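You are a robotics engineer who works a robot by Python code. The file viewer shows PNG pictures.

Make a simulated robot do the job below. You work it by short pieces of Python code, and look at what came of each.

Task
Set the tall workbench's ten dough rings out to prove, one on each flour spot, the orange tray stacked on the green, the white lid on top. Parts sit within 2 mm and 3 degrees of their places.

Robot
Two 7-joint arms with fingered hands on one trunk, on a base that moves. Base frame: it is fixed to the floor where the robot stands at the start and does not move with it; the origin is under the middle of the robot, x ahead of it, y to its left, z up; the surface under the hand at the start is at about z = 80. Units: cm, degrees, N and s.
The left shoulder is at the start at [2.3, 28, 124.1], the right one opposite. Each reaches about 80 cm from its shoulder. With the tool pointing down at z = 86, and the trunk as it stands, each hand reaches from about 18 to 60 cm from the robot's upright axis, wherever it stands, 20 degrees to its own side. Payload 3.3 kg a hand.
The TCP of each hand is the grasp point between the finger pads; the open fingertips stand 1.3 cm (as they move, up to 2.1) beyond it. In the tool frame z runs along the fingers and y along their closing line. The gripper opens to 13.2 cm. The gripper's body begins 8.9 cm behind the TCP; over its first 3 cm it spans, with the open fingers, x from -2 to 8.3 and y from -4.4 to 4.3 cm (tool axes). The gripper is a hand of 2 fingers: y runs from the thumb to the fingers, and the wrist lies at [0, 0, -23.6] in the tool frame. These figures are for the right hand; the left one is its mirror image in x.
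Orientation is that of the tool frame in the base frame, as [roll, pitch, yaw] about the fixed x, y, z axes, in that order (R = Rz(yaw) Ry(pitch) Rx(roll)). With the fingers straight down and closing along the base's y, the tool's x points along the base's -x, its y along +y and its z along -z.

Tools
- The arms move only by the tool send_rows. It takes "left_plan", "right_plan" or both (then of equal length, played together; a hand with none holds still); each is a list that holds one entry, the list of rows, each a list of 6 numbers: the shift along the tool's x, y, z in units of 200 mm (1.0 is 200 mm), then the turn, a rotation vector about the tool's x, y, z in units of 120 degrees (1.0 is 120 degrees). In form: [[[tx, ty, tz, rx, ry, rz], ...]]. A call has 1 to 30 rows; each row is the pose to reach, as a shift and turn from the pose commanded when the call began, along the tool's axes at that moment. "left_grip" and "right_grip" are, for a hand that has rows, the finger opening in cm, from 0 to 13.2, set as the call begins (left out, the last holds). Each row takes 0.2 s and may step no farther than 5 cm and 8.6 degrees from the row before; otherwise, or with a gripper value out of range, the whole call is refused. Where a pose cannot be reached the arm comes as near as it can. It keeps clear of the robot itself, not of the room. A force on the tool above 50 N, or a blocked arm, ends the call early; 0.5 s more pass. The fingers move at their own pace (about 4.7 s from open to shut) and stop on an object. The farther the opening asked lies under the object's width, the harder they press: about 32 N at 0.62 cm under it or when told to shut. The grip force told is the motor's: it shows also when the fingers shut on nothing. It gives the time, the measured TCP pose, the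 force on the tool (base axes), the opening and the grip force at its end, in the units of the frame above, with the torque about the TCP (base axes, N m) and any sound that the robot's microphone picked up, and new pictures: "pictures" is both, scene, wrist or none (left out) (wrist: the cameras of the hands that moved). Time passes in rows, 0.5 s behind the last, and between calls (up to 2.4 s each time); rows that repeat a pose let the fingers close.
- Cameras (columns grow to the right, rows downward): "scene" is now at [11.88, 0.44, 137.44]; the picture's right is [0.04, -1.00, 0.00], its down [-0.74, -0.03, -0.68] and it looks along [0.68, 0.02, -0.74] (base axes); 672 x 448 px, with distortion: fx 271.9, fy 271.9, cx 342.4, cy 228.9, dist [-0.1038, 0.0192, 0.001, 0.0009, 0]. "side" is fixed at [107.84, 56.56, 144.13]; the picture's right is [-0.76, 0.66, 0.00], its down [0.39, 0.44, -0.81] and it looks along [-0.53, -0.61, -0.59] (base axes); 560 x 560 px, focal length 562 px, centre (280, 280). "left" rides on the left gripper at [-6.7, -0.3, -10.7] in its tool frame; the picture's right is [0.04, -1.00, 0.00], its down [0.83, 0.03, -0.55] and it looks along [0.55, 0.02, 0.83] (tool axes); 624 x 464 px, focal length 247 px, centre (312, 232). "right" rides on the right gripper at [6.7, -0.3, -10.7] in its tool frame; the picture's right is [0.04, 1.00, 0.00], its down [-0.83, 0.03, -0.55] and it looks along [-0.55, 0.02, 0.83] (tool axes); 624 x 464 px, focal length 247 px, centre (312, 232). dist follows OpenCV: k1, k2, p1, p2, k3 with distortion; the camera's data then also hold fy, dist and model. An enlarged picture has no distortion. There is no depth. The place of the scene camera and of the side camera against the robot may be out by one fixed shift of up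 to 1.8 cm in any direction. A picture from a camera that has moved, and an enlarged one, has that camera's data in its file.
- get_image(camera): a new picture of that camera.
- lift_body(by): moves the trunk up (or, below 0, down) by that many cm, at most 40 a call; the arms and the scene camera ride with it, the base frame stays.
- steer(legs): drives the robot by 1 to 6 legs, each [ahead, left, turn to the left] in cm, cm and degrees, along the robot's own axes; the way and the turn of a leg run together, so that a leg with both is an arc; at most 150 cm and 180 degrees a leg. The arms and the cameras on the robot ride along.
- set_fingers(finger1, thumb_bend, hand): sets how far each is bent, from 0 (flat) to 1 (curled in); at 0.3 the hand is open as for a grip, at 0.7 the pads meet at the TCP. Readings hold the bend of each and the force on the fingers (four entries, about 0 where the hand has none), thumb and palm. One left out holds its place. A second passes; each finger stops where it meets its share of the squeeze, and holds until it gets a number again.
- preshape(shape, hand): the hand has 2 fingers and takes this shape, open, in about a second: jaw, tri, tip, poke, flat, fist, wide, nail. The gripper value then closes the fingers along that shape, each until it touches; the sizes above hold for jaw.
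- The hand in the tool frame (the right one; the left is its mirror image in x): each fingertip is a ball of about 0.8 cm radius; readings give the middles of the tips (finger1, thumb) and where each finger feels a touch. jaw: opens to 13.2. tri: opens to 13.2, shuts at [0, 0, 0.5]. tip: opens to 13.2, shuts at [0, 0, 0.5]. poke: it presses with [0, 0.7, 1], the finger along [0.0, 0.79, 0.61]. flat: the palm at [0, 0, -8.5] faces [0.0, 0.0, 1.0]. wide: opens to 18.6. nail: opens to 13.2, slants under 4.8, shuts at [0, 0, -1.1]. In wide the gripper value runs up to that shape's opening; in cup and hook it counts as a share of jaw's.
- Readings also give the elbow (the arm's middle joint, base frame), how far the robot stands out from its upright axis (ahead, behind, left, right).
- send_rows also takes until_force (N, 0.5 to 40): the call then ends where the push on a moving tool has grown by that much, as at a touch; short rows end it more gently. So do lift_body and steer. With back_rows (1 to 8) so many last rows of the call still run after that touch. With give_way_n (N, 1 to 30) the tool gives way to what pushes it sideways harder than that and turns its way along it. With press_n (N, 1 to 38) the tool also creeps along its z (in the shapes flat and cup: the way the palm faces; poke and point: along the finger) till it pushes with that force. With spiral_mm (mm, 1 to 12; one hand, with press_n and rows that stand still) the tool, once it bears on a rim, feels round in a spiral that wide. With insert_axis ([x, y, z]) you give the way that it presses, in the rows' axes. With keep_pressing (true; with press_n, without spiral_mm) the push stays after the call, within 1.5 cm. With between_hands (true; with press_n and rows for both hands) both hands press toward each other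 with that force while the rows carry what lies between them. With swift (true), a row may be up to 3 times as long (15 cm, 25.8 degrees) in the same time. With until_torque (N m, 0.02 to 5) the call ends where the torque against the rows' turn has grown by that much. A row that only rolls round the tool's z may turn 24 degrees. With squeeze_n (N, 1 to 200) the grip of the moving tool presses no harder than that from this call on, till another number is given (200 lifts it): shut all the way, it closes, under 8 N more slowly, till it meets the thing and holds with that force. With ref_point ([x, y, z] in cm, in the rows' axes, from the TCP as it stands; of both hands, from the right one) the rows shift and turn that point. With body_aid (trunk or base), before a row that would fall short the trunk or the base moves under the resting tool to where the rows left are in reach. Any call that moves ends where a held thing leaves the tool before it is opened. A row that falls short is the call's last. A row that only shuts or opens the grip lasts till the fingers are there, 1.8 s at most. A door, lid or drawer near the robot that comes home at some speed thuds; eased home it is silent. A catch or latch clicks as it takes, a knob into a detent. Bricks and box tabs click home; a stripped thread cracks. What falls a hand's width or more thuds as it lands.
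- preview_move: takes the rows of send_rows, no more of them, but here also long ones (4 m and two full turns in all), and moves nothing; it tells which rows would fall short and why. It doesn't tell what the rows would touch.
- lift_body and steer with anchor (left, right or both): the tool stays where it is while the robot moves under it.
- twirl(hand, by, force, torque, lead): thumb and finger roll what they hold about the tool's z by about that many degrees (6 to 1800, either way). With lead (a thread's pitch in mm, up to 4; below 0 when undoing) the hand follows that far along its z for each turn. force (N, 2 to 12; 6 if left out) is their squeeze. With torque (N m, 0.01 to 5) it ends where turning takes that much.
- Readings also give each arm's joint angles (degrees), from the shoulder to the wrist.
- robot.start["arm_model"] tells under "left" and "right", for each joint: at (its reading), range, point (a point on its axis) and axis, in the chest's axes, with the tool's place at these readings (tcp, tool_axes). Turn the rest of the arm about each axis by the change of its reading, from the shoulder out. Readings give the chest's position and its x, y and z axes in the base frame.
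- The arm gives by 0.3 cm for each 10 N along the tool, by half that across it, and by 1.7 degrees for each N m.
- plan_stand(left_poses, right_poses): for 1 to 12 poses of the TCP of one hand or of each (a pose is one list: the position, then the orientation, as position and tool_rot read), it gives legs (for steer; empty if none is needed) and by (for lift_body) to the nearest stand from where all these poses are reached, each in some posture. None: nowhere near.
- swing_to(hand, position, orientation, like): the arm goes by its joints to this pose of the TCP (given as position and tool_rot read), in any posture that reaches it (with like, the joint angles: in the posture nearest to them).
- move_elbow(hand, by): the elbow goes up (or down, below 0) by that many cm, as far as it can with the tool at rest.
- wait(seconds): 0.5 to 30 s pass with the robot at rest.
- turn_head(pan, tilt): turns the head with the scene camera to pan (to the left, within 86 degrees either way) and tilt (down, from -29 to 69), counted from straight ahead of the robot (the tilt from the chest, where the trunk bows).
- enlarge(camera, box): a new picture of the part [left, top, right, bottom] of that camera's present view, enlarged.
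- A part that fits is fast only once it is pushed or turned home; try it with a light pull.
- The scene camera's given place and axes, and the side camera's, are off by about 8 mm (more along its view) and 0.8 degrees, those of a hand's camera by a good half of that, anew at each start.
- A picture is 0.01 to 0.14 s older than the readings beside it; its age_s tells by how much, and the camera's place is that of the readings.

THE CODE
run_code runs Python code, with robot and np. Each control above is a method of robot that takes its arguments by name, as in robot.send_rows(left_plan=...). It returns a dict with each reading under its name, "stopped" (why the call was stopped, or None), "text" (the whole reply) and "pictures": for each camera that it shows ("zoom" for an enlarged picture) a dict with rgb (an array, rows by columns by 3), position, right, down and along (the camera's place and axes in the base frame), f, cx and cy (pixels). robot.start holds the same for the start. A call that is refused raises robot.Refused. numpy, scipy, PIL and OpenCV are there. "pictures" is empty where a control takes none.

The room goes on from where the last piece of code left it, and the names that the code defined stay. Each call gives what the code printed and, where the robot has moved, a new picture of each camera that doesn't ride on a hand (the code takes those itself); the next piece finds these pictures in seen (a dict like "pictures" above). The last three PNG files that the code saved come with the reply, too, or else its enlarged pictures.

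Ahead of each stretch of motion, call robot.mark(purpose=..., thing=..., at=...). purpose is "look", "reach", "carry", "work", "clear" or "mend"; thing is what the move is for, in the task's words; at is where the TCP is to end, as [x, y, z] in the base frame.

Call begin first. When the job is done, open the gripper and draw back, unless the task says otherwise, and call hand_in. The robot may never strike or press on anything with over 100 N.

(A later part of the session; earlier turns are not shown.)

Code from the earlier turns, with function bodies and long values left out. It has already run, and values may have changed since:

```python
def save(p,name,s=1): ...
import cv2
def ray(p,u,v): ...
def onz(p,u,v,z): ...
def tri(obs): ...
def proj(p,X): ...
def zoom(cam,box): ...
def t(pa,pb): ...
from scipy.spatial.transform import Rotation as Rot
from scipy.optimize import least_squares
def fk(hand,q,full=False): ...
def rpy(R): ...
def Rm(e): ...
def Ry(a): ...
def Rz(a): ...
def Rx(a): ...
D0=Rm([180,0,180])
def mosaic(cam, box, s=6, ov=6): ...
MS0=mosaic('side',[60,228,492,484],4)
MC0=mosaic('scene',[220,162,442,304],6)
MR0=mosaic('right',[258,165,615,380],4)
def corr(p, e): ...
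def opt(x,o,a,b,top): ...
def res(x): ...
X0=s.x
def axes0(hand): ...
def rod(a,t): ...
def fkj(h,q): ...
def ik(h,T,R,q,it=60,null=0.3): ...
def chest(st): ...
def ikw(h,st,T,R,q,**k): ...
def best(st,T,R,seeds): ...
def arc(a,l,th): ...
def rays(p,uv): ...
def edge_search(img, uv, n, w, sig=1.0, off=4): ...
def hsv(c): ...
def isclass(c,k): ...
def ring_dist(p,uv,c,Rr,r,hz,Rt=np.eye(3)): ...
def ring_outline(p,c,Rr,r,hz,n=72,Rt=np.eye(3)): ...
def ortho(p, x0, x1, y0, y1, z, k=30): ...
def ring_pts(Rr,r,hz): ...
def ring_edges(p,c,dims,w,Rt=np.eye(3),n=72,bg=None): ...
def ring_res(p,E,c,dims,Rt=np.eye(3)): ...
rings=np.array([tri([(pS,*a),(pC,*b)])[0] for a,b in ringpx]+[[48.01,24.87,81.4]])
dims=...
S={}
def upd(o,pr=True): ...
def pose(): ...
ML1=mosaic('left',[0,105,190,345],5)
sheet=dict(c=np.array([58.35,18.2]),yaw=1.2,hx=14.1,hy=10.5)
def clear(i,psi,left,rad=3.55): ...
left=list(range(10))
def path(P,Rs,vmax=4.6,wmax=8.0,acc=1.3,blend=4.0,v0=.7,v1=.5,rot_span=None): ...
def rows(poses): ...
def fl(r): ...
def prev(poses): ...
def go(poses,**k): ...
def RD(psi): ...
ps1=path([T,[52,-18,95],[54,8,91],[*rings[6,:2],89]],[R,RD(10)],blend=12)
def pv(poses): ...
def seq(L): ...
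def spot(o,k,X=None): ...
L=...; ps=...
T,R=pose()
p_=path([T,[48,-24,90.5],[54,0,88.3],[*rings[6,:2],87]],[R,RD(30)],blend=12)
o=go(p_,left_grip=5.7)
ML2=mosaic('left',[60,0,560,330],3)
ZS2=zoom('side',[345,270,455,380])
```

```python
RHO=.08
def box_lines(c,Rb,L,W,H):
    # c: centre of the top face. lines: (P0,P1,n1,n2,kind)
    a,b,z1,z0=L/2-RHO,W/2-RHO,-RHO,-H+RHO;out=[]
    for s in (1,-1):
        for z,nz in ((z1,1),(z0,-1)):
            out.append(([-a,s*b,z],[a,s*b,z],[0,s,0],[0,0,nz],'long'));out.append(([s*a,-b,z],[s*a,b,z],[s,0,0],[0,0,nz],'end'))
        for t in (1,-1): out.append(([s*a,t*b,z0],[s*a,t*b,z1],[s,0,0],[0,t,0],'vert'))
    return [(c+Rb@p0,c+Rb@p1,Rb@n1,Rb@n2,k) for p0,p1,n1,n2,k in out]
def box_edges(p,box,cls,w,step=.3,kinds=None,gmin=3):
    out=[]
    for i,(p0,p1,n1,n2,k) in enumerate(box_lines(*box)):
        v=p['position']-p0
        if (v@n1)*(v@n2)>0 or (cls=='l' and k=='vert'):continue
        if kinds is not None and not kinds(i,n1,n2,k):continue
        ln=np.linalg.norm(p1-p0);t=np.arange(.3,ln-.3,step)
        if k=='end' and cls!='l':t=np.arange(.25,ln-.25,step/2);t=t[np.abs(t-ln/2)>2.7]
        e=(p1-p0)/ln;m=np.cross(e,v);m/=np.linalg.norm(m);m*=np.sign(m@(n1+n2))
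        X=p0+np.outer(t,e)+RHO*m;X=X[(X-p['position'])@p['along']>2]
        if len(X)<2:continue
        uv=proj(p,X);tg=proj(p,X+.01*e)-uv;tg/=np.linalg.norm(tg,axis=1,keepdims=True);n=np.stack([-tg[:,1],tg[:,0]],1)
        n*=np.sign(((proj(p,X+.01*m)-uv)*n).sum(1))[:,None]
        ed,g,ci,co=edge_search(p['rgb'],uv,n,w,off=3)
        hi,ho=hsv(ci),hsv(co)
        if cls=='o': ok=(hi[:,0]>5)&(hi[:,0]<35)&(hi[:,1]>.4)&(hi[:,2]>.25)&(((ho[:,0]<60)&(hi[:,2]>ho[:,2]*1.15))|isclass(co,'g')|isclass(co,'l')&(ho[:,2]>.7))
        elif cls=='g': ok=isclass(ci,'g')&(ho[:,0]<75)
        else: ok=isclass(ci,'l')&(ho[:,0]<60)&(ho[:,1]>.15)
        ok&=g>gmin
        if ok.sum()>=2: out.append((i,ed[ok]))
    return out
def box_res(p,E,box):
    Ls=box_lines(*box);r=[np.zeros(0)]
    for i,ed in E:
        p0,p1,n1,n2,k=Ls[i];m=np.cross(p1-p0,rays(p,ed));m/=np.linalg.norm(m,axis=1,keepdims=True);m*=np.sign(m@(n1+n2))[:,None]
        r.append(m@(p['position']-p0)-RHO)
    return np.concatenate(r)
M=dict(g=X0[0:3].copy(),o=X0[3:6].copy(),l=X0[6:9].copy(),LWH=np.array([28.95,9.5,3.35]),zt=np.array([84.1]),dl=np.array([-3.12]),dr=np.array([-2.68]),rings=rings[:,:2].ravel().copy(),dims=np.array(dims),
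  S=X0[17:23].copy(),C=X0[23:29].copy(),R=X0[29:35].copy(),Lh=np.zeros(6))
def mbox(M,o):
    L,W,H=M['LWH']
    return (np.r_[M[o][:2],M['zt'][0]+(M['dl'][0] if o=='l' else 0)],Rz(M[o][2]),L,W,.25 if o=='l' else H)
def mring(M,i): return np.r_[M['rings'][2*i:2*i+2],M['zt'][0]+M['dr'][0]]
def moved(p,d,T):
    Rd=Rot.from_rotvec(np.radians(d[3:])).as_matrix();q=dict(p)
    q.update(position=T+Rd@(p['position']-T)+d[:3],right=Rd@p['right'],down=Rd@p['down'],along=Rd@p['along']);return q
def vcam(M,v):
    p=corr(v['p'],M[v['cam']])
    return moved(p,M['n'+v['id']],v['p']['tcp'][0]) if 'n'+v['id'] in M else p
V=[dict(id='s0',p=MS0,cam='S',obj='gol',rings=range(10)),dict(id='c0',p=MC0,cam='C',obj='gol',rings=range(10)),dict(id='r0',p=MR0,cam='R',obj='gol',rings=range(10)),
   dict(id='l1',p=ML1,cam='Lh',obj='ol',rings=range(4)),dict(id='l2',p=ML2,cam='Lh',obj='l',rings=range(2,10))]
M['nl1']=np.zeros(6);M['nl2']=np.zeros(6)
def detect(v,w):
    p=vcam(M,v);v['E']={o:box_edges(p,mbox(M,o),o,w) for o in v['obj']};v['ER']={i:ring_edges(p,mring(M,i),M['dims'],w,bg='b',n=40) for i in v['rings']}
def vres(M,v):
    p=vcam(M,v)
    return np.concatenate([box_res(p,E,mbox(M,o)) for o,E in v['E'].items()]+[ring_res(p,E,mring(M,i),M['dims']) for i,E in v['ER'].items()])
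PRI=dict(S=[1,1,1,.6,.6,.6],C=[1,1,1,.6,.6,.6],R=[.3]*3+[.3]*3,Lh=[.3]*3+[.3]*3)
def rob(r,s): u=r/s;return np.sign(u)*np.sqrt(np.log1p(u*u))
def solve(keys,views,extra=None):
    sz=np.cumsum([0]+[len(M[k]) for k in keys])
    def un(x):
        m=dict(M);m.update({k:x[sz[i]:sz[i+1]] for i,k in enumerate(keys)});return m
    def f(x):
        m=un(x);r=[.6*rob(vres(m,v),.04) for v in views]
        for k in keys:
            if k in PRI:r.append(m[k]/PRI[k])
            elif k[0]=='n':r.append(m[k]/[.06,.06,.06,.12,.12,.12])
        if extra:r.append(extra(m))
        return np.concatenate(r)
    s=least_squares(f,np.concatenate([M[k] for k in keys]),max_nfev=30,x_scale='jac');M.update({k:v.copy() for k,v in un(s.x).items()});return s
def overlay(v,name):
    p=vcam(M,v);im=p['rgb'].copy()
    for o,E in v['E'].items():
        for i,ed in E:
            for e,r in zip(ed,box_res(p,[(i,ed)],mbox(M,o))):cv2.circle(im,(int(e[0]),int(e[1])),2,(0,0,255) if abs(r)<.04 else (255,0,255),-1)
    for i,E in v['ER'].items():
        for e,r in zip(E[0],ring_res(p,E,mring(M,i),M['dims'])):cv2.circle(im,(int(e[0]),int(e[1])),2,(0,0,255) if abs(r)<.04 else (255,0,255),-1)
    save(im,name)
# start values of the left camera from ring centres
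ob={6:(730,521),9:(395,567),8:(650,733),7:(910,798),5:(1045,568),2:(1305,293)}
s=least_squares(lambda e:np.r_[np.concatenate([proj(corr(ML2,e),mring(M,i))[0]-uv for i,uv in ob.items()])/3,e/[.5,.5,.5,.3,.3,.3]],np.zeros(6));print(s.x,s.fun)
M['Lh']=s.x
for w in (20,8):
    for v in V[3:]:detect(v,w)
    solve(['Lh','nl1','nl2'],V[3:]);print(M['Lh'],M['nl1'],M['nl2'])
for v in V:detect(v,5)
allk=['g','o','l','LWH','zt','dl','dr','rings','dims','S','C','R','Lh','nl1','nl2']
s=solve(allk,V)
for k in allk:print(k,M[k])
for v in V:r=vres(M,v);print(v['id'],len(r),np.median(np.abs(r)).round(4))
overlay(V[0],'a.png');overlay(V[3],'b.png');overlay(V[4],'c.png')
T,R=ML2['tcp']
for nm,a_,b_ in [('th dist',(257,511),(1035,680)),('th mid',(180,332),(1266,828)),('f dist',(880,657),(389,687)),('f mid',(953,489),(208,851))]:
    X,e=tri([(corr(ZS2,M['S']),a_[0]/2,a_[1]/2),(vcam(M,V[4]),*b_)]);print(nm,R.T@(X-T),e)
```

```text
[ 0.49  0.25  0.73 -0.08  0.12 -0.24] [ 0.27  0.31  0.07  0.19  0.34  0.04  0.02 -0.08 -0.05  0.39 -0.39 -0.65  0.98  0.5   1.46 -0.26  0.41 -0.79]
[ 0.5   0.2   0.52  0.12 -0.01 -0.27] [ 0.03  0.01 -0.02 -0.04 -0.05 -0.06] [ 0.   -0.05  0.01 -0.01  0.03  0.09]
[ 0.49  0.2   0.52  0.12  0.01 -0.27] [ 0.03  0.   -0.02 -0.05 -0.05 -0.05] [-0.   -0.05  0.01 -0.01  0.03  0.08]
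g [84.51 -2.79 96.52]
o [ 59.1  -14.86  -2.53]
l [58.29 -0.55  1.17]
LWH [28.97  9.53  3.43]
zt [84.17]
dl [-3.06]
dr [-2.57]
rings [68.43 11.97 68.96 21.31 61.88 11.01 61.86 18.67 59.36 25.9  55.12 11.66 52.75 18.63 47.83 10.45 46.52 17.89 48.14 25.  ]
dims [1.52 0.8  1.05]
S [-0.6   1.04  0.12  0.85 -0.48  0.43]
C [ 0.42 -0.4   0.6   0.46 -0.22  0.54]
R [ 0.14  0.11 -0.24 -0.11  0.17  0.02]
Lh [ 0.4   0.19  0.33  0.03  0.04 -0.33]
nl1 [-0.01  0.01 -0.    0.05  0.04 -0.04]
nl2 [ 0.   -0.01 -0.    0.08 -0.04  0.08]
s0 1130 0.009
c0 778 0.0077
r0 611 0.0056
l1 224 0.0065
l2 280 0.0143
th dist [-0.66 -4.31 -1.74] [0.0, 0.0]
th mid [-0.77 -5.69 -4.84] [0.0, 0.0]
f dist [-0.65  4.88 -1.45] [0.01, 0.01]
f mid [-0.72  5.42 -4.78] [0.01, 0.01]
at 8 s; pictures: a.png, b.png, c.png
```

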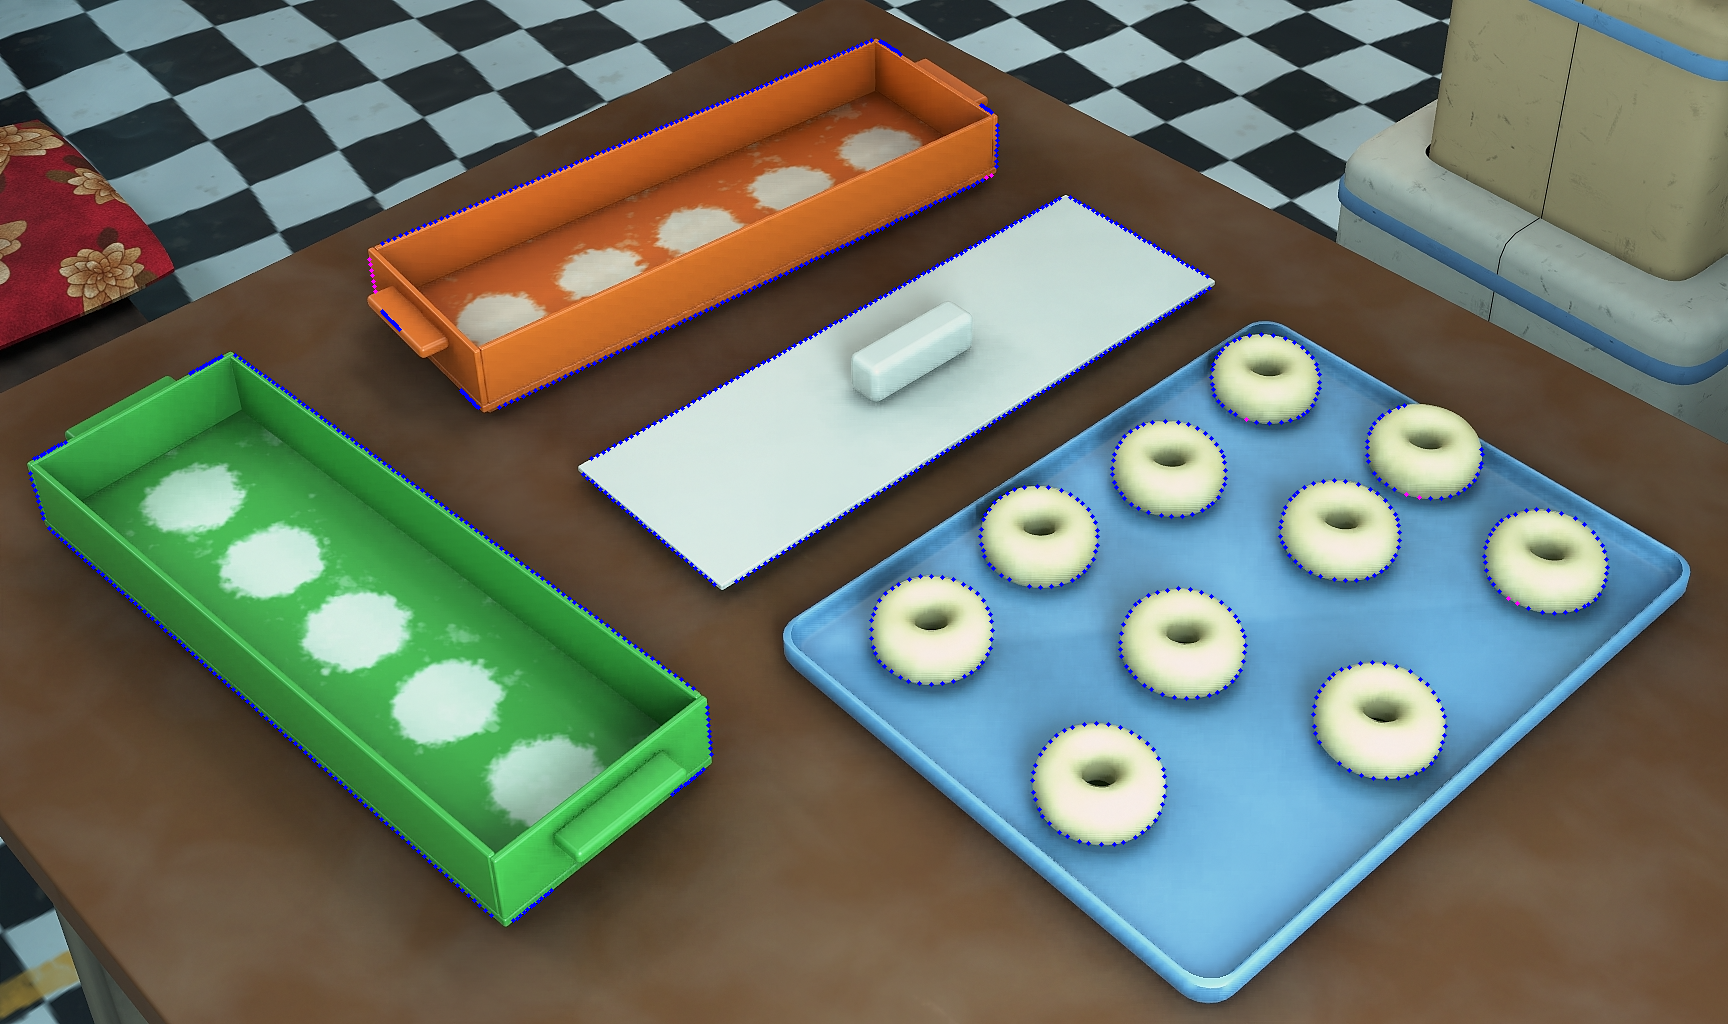

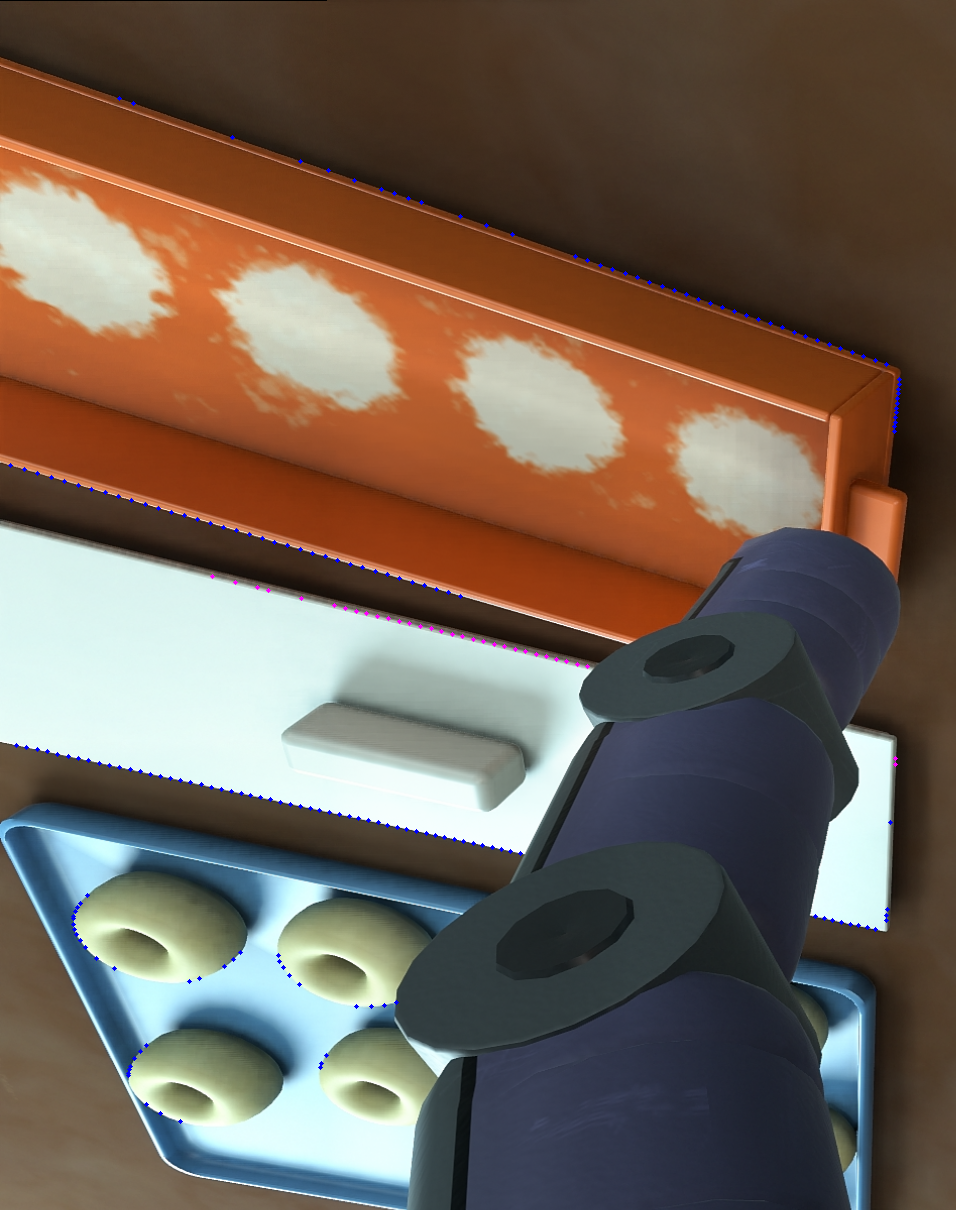

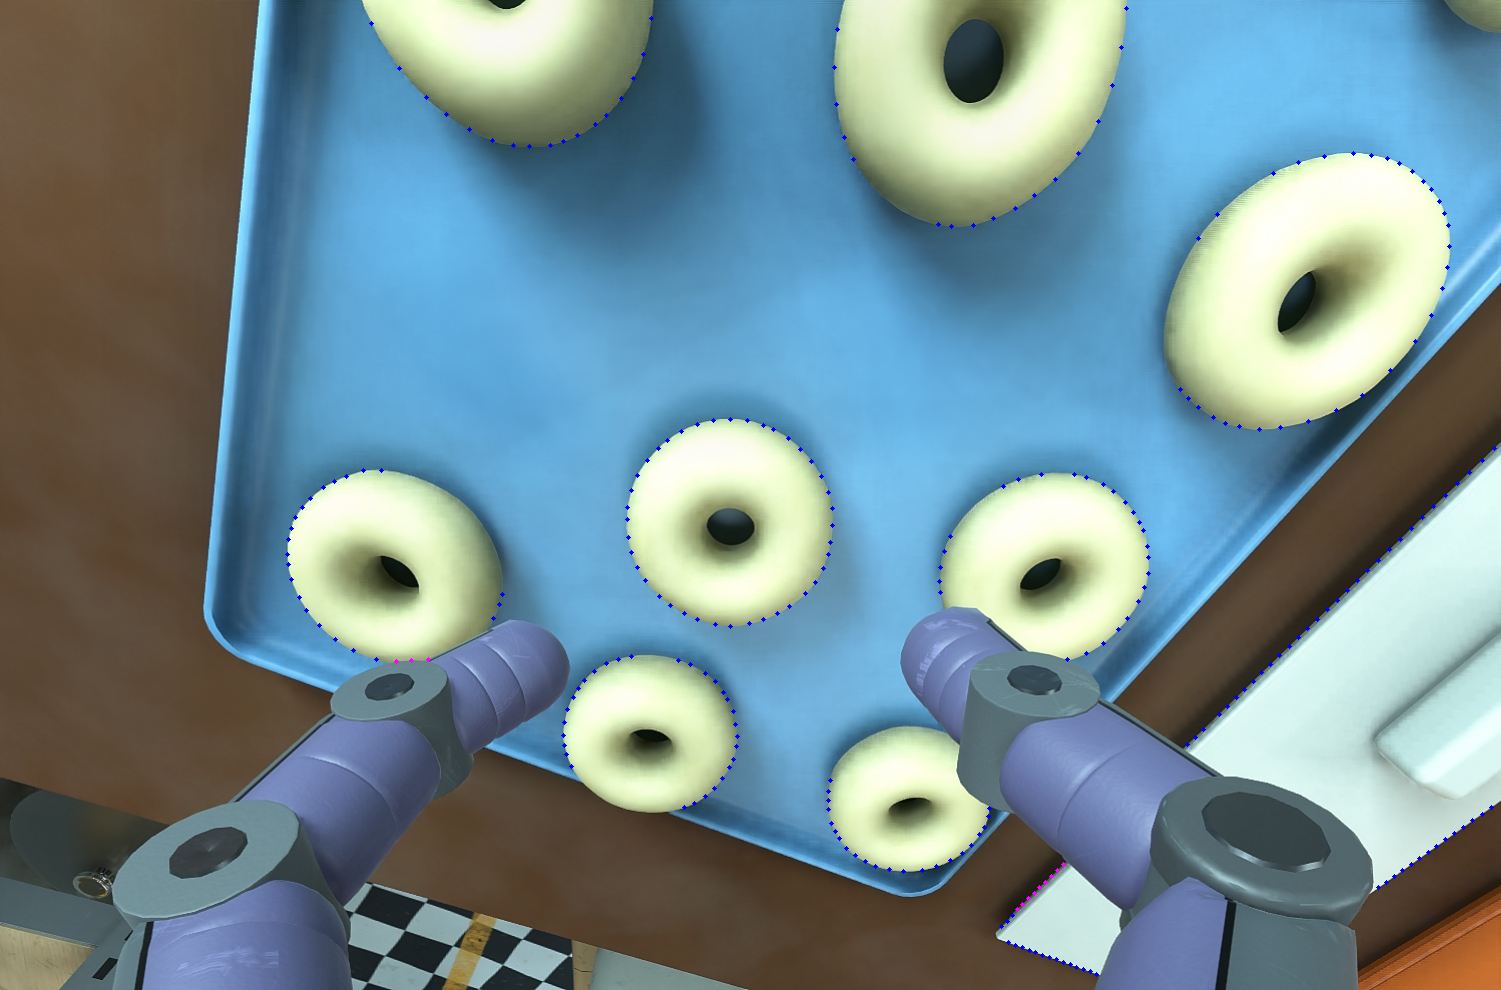

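```python
def circ_edges(p,c,r,a0,a1,w=7):
    a=np.radians(np.linspace(a0,a1,14));N=np.stack([np.cos(a),np.sin(a)],1)
    e,g,ci,co=edge_search(p['rgb'],np.array(c)+r*N,N,w);return e[g>1.5]
TE=[('l',0,circ_edges(ML2,(519,669),50,-100,40)),('l',1,circ_edges(ML2,(953,658),51,150,270)),
    ('s',0,circ_edges(ZS2,(782/2,697/2),27,100,200,4)),('s',1,circ_edges(ZS2,(298/2,588/2),27,-10,90,4))]
def tipres(m):
    T,R=ML2['tcp'];d=m['nl2'];R=Rot.from_rotvec(np.radians(d[3:])).as_matrix()@R;T=T+d[:3];r=[]
    for c,k,e in TE:
        p=vcam(m,V[4]) if c=='l' else corr(ZS2,m['S']);v=T+R@ML2['tips'][k]-p['position']
        r.append(np.linalg.norm(np.cross(rays(p,e),v),axis=1)-m['tr'][k])
    return np.concatenate(r)
M['tr']=np.array([.8,.86]);print(tipres(M))
ex=lambda m:np.r_[.5*rob(tipres(m),.05),(m['tr']-[.8,.86])/.04]
s=solve(allk+['tr'],V,ex)
for k in allk+['tr']:print(k,M[k])
print(tipres(M))
T,R=ML2['tcp']
for nm,a_,b_ in [('th dist',(257,511),(1035,680)),('th mid',(180,332),(1266,828)),('f dist',(880,657),(389,687)),('f mid',(953,489),(208,851))]:
    X,e=tri([(corr(ZS2,M['S']),a_[0]/2,a_[1]/2),(vcam(M,V[4]),*b_)]);t_=R.T@(X-T);print(nm,t_,e,proj(corr(ZS2,M['S']),T+R@(t_*[-1,1,1]))*2)
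# flour spots in tray frames
def tray_ortho(p,box,dz,k=40,m=1):
    c,Rb,L,W,H=box;A_,B_=np.meshgrid((np.arange(int((29+2*m)*k))+.5)/k-14.5-m,4.75+m-(np.arange(int((9.5+2*m)*k))+.5)/k)
    X=np.stack([A_.ravel(),B_.ravel(),np.full(A_.size,dz)],1)@Rb.T+c
    uv=proj(p,X);uv[(X-p['position'])@p['along']<1]=-9;uv=uv.reshape(*A_.shape,2).astype(np.float32)-.5
    return cv2.remap(p['rgb'],uv[...,0],uv[...,1],cv2.INTER_LINEAR)
ims=[]
for vi,o in [(0,'g'),(1,'g'),(2,'o'),(3,'o')]:
    im=tray_ortho(vcam(M,V[vi]),mbox(M,o),-3.15)
    for k in range(5):cv2.circle(im,(int((15.5+5.5*(k-2))*40),230),80,(0,0,255),1)
    ims.append(im[70:-70])
save(np.vstack(ims),'a.png')
```

```text
[-0.14 -0.18 -0.2  -0.22 -0.21 -0.18 -0.15 -0.11 -0.07 -0.01  0.01  0.05  0.09  0.12  0.18  0.14  0.11  0.07  0.01 -0.05 -0.09 -0.13 -0.18 -0.22 -0.26 -0.29
 -0.28 -0.26 -0.16 -0.18 -0.2  -0.2  -0.19 -0.18 -0.16 -0.14 -0.08 -0.04 -0.05 -0.02  0.01  0.18  0.13  0.1   0.08  0.05 -0.   -0.04 -0.08 -0.11 -0.15 -0.19
 -0.23 -0.22]
g [84.75 -2.83 96.51]
o [ 59.24 -14.94  -2.53]
l [58.43 -0.58  1.16]
LWH [29.08  9.57  3.44]
zt [83.95]
dl [-3.07]
dr [-2.57]
rings [68.61 11.99 69.15 21.36 62.03 11.03 62.02 18.71 59.51 25.97 55.25 11.68 52.87 18.67 47.93 10.46 46.62 17.93 48.25 25.07]
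dims [1.52 0.8  1.06]
S [-0.74  1.24 -0.17  0.84 -0.47  0.43]
C [ 0.44 -0.37  0.59  0.46 -0.22  0.55]
R [ 0.06  0.08 -0.13 -0.1   0.17  0.03]
Lh [ 0.43 -0.03  0.37  0.02  0.02 -0.35]
nl1 [ 0.    0.01  0.01  0.06  0.04 -0.05]
nl2 [-0.01 -0.01 -0.01  0.07 -0.05  0.06]
tr [0.81 0.84]
[ 0.05  0.03  0.01 -0.02 -0.01 -0.   -0.01 -0.   -0.01  0.   -0.02 -0.02 -0.02 -0.03  0.05  0.03  0.03  0.02  0.01 -0.02 -0.02 -0.03 -0.04 -0.05 -0.06 -0.07
 -0.05 -0.02  0.07  0.05  0.03  0.02  0.02  0.02  0.01  0.01  0.01  0.02 -0.02 -0.02 -0.02  0.04  0.02  0.01  0.01  0.01 -0.   -0.02 -0.02 -0.02 -0.02 -0.03
 -0.03  0.02]
th dist [-0.79 -4.34 -1.55] [0.0, 0.0] [[279.16 447.71]]
th mid [-0.91 -5.73 -4.66] [0.0, 0.0] [[206.82 261.45]]
f dist [-0.78  4.88 -1.25] [0.01, 0.01] [[894.12 590.63]]
f mid [-0.85  5.41 -4.59] [0.01, 0.01] [[966.72 417.44]]
at 8 s; pictures: a.png
```

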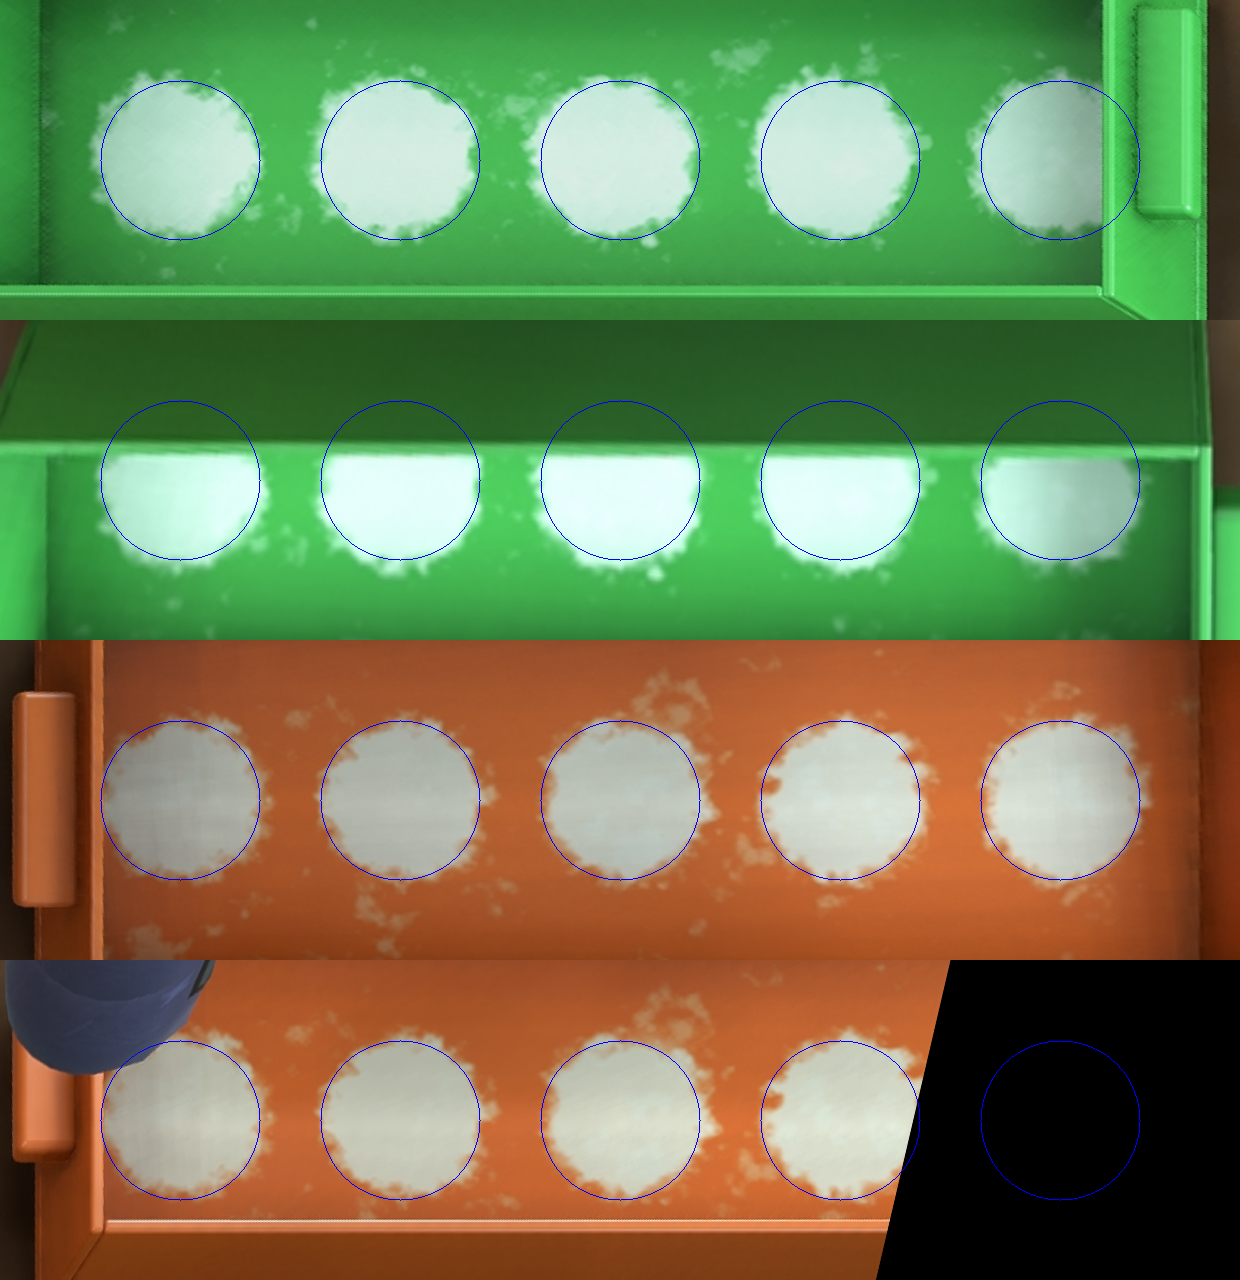

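```python
def RL(psi,lean=0): return Rz(psi)@Ry(lean)@D0   # lean>0: wrist toward the camera side
TIP=np.array([0,-.05,.5])
def grasp_pose(c,R,up=.1): return np.array(c)+[0,0,up]-R@TIP
def hold(n=1):
    T,R=pose();return [(T,R)]*n
T,R=pose();Rg=RL(30);Tg=grasp_pose(mring(M,6),Rg);print(Tg)
robot.mark(purpose='reach',thing='dough ring',at=Tg.round(1).tolist())
o=go(path([T,Tg],[R,Rg],vmax=2,v1=.3))
o=go(hold(1),left_grip=0,squeeze_n=4);print(o['text'])
ML3=mosaic('left',[100,60,520,330],3);ML3['tcp']=pose();ML3['tips']=S['left_fingertips'];save(ML3,'a.png')
ZS3=zoom('side',[345,290,455,400]);save(ZS3,'b.png',2)
```

```text
[52.85 18.71 81.97]
t 9.1 stop None pos [52.95, 18.94, 82.0] rot [-179.9, -0.2, -149.7] F [-0.3, -0.1, 0.9] gap 5.65 gf 0.0 
   tips [[0.0, 3.59, 0.45], [-0.01, -3.73, 0.51]] ff [0.0, 0.1, 0.0, 0.0, 0.0, 0.0] q [84.0, 131.6, -121.5, 96.4, -52.9, 0.9, -117.6]
t 11.6 stop None pos [52.97, 18.93, 82.0] rot [-179.9, -0.1, -149.7] F [0.0, -0.4, -0.2] gap 0.01 gf 3.0 
   tips [[0.0, 0.72, 0.4], [0.08, -0.43, 0.46]] ff [0.0, 0.0, 0.0, 0.0, 0.0, 0.1] q [84.0, 131.6, -121.5, 96.5, -53.0, 0.8, -117.6]
clock: 11.6
left_position: [52.97, 18.93, 82.0]
left_tool_rot: [-179.9, -0.1, -149.7]
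left_ft_force: [0.0, -0.4, -0.2]
left_mean force: [-0.03, -0.14, -0.23]
left_moment: [0.0, 0.0, -0.02]
left_finger_gap: 0.01
left_gripper_force: 3.0
left_shape: jaw
left_bend: [0.7, 0.7]
left_finger forces: [0.0, 0.0, 0.0, 0.0, 0.0, 0.1]
left_fingertips: [[0.0, 0.72, 0.4], [0.08, -0.43, 0.46]]
left_joint angles: [84.0, 131.6, -121.5, 96.5, -53.0, 0.8, -117.6]
left_elbow: [37.62, 25.04, 124.45]
right_position: [-3.16, -49.06, 102.98]
right_tool_rot: [-179.9, -0.1, 111.6]
right_ft_force: [0.3, -0.8, 0.3]
right_mean force: [-0.05, 0.19, -0.06]
right_moment: [0.0, 0.0, 0.01]
right_finger_gap: 13.2
right_gripper_force: 0.0
right_shape: jaw
right_bend: [0.3, 0.3]
right_finger forces: [0.1, 0.0, 0.1, 0.1, 0.0, 0.0]
right_fingertips: [[0.02, 7.4, 0.49], [0.0, -7.42, 0.59]]
right_joint angles: [121.1, 12.3, -112.7, 98.3, -70.2, 26.9, 84.7]
right_elbow: [-23.72, -46.1, 137.56]
left joints allow a turn about the tool's z of: [70.0, -300.0]
trunk travel left (down, up): [-52.2, 23.9]
robot x, y, heading: [-4.48, -8.02, -68.2]
stands out: [42.6, 29.8, 72.6, 37.6]
chest position: [-4.11, -8.67, 124.11]
chest axes: [[0.3685, -0.9295, -0.0167], [0.9296, 0.3686, -0.002], [0.008, -0.0147, 0.9999]]
head pan, tilt: [2.1, 47.2]
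at 12 s; pictures: scene, side, a.png, b.png
```

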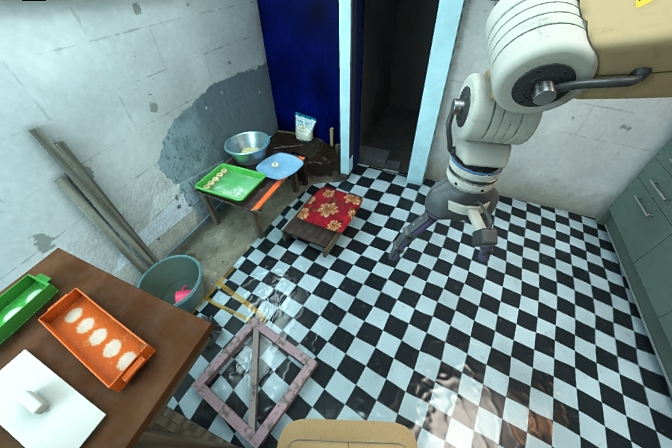

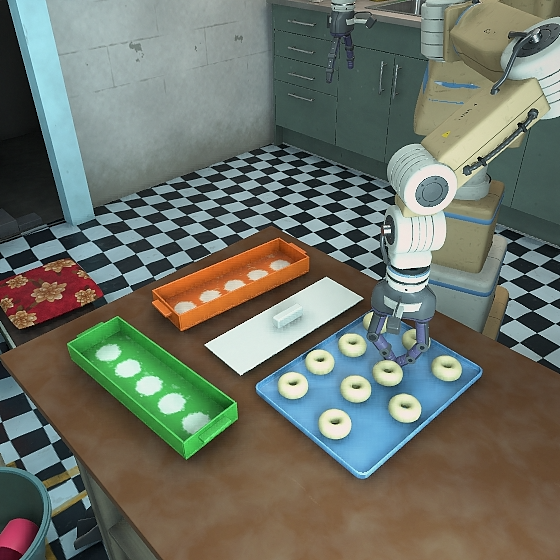

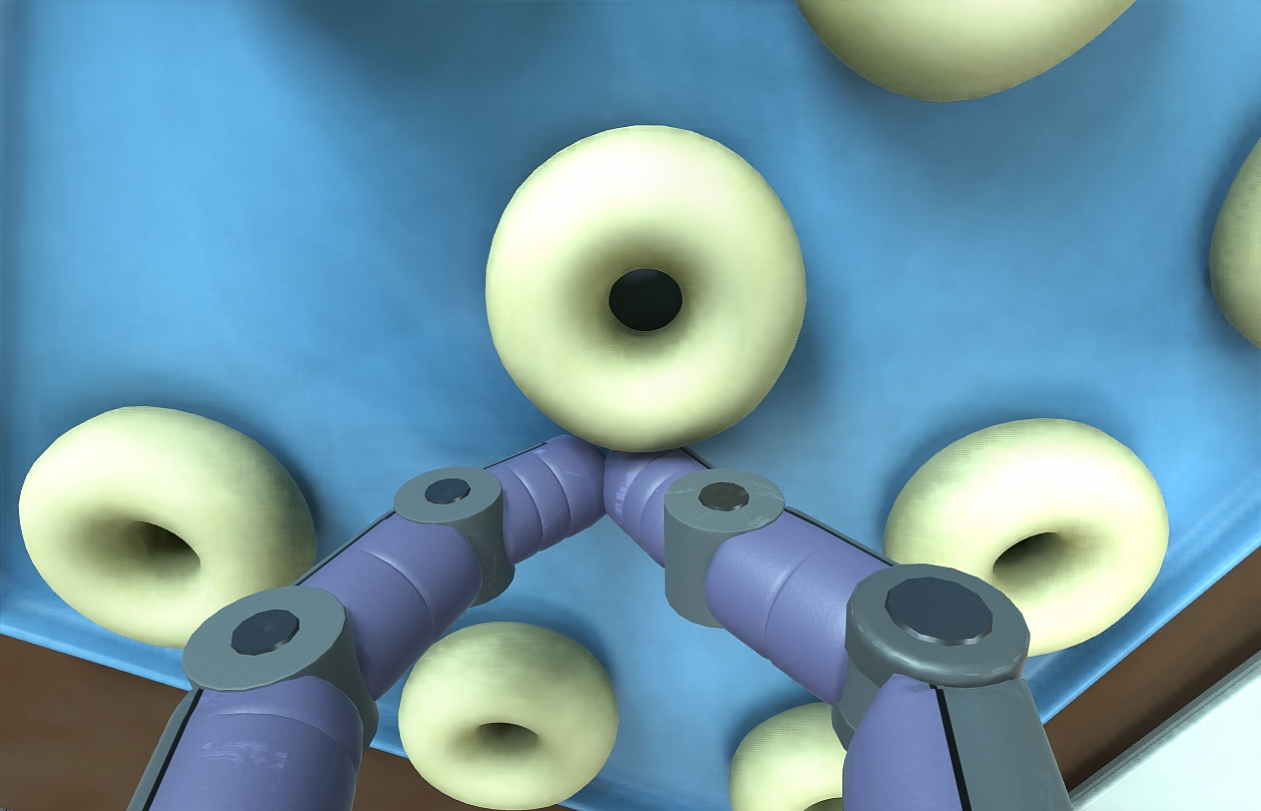

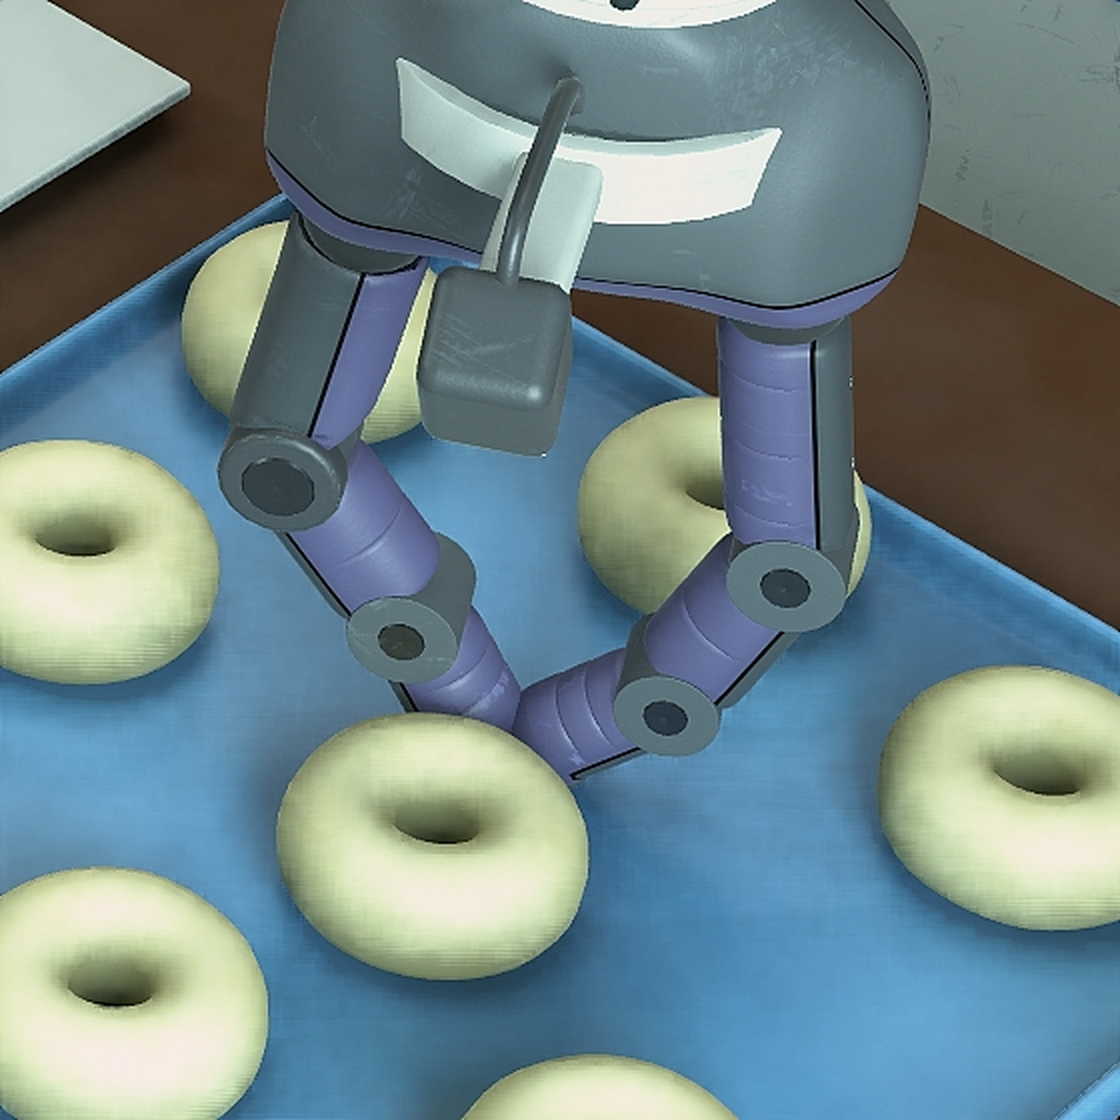

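```python
X,e=tri([(corr(ZS3,M['S']),433/2,846/2),(corr(ML3,M['Lh']),646,292)]);print(X,e)
def fit_ring(ps,c0,tilt=False,w=(14,5),R0=np.eye(3),fixz=False):
    x=np.r_[c0,0,0].astype(float)
    def un(x): return x[:3],Rot.from_rotvec(np.radians([x[3],x[4],0])).as_matrix()@R0
    for w_ in w:
        c,Rt=un(x);E=[ring_edges(p,c,M['dims'],w_,Rt=Rt) for p in ps]
        f=lambda x:np.r_[np.concatenate([rob(ring_res(p,e,un(x)[0],M['dims'],un(x)[1]),.03) for p,e in zip(ps,E)]),x[3:]/(10 if tilt else .01),(x[2]-c0[2])*(300 if fixz else 0)]
        x=least_squares(f,x).x
    r=np.concatenate([ring_res(p,e,un(x)[0],M['dims'],un(x)[1]) for p,e in zip(ps,E)])
    return x,[len(e[0]) for e in E],round(float(np.median(np.abs(r))),3)
V.append(dict(id='l3',p=ML3,cam='Lh',obj='l',rings=[2,5,7,8,9]));M['nl3']=np.zeros(6);allk.append('nl3')
detect(V[-1],12);solve(['nl3'],V[-1:]);print(M['nl3']);detect(V[-1],5)
s=solve(allk+['tr'],V,ex)
for k in ['g','o','LWH','zt','S','Lh','nl1','nl2','nl3']:print(k,M[k])
T,R=ML3['tcp'];print('ring before in tool',R.T@(mring(M,6)-T))
x,n,e=fit_ring([corr(ZS3,M['S']),vcam(M,V[-1])],X,tilt=True);print(x,n,e,'in tool',R.T@(x[:3]-T))
print([np.linalg.norm((R.T@(x[:3]-T)-t_)[:2]) for t_ in ML3['tips']])
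for nm,a_,b_ in [('th dist',(400,642),(724,496)),('th mid',(278,486),(939,608)),('f dist',(665,719),(447,490)),('f mid',(785,588),(265,631))]:
    X_,e=tri([(corr(ZS3,M['S']),a_[0]/2,a_[1]/2),(vcam(M,V[-1]),*b_)]);t_=R.T@(X_-T);print(nm,t_,e,proj(corr(ZS3,M['S']),T+R@(t_*[-1,1,1]))*2,proj(vcam(M,V[-1]),T+R@(t_*[-1,1,1])))
r6=x[:3].copy()
z=zoom('left',[220,170,376,286]);pz=moved(corr(z,M['Lh']),M['nl3'],T);im=z['rgb'].copy()
for t_,r_ in zip(ML3['tips'],(.8,.86)):
    c=T+R@t_;uv=proj(pz,c)[0];cv2.circle(im,tuple(int(a) for a in uv),int(r_*pz['f']/np.linalg.norm(c-pz['position'])),(255,0,0),1)
save(im,'a.png',2)
```

```text
[56.09 19.85 81.6 ] [0.01, 0.01]
[ 0.02 -0.07 -0.01  0.01  0.02  0.07]
g [84.76 -2.8  96.53]
o [ 59.24 -14.92  -2.52]
LWH [29.09  9.57  3.44]
zt [83.94]
S [-0.7   1.24 -0.22  0.84 -0.48  0.42]
Lh [ 0.44 -0.04  0.38  0.01  0.03 -0.39]
nl1 [ 0.    0.01  0.01  0.05  0.05 -0.07]
nl2 [-0.02  0.02 -0.01  0.07 -0.05  0.04]
nl3 [ 0.01 -0.04 -0.01  0.01  0.02  0.04]
ring before in tool [ 0.21 -0.14  0.63]
[55.89 19.73 81.37 -0.38 -0.72] [70, 72] 0.008 in tool [-2.92 -0.78  0.62]
[np.float64(3.287730047866873), np.float64(3.024163986735874)]
th dist [-0.72 -1.85 -1.3 ] [0.02, 0.02] [[417.83 581.79]] [[722.52 576.48]]
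th mid [-0.86 -3.95 -3.97] [0.02, 0.02] [[300.28 417.  ]] [[913.37 715.97]]
f dist [-0.71  2.21 -0.91] [0.0, 0.0] [[678.68 657.26]] [[463.2  566.87]]
f mid [-0.79  3.59 -4.01] [0.01, 0.01] [[798.4  520.69]] [[304.23 726.58]]
at 12 s; pictures: a.png
```

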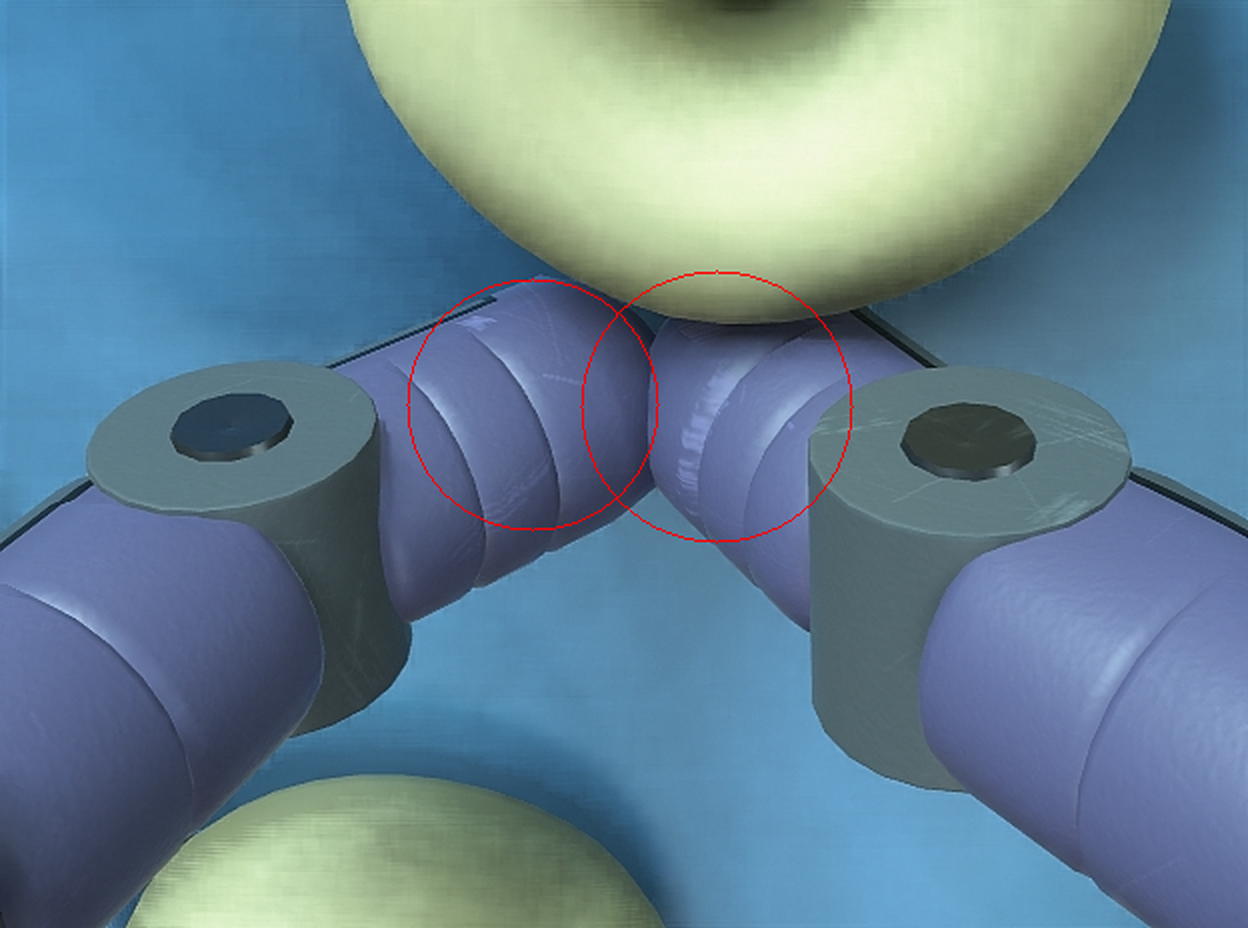

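```python
def totool(p,T,R):
    q=dict(p);q.update(position=R.T@(p['position']-T),right=R.T@p['right'],down=R.T@p['down'],along=R.T@p['along']);return q
ZK=z
def knuck(m):
    pt=totool(corr(ZK,m['Lh']),*ML3['tcp']);out=[]
    for a_,b_,(ul,ur,vc),nb,fb in [((400,642),(724,496),(808,1131,452),(970,537),(962,790)),((665,719),(447,490),(87,378,438),(215,512),(275,736))]:
        T,R=ML3['tcp'];d=m['nl3'];R=Rot.from_rotvec(np.radians(d[3:])).as_matrix()@R;T=T+d[:3]
        A_=np.zeros((3,3));b=np.zeros(3)
        for p,u,v in [(corr(ZS3,m['S']),a_[0]/2,a_[1]/2),(vcam(m,V[5]),*b_)]:
            o,d=ray(p,u,v);Mx=np.eye(3)-np.outer(d,d);A_+=Mx;b+=Mx@o
        cap=R.T@(np.linalg.solve(A_,b)-T)
        rho=np.linalg.norm(onz(pt,ul/2,vc/2,cap[2])-onz(pt,ur/2,vc/2,cap[2]))/2
        out.append((cap,rho,onz(pt,nb[0]/2,nb[1]/2,cap[2]-rho),onz(pt,fb[0]/2,fb[1]/2,cap[2]-rho)))
    return out
for k in knuck(M):print(k)
a=zoom('side',[370,325,430,385]);save(a,'a.png',2)
```

```text
(array([-0.73, -1.81, -1.31]), np.float64(0.8623712978581574), array([-0.71, -1.72, -2.17]), array([ 0.97, -1.73, -2.17]))
(array([-0.73,  2.25, -0.91]), np.float64(0.8108174824506892), array([-0.68,  2.16, -1.72]), array([ 0.85,  2.1 , -1.72]))
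at 12 s; pictures: a.png
```

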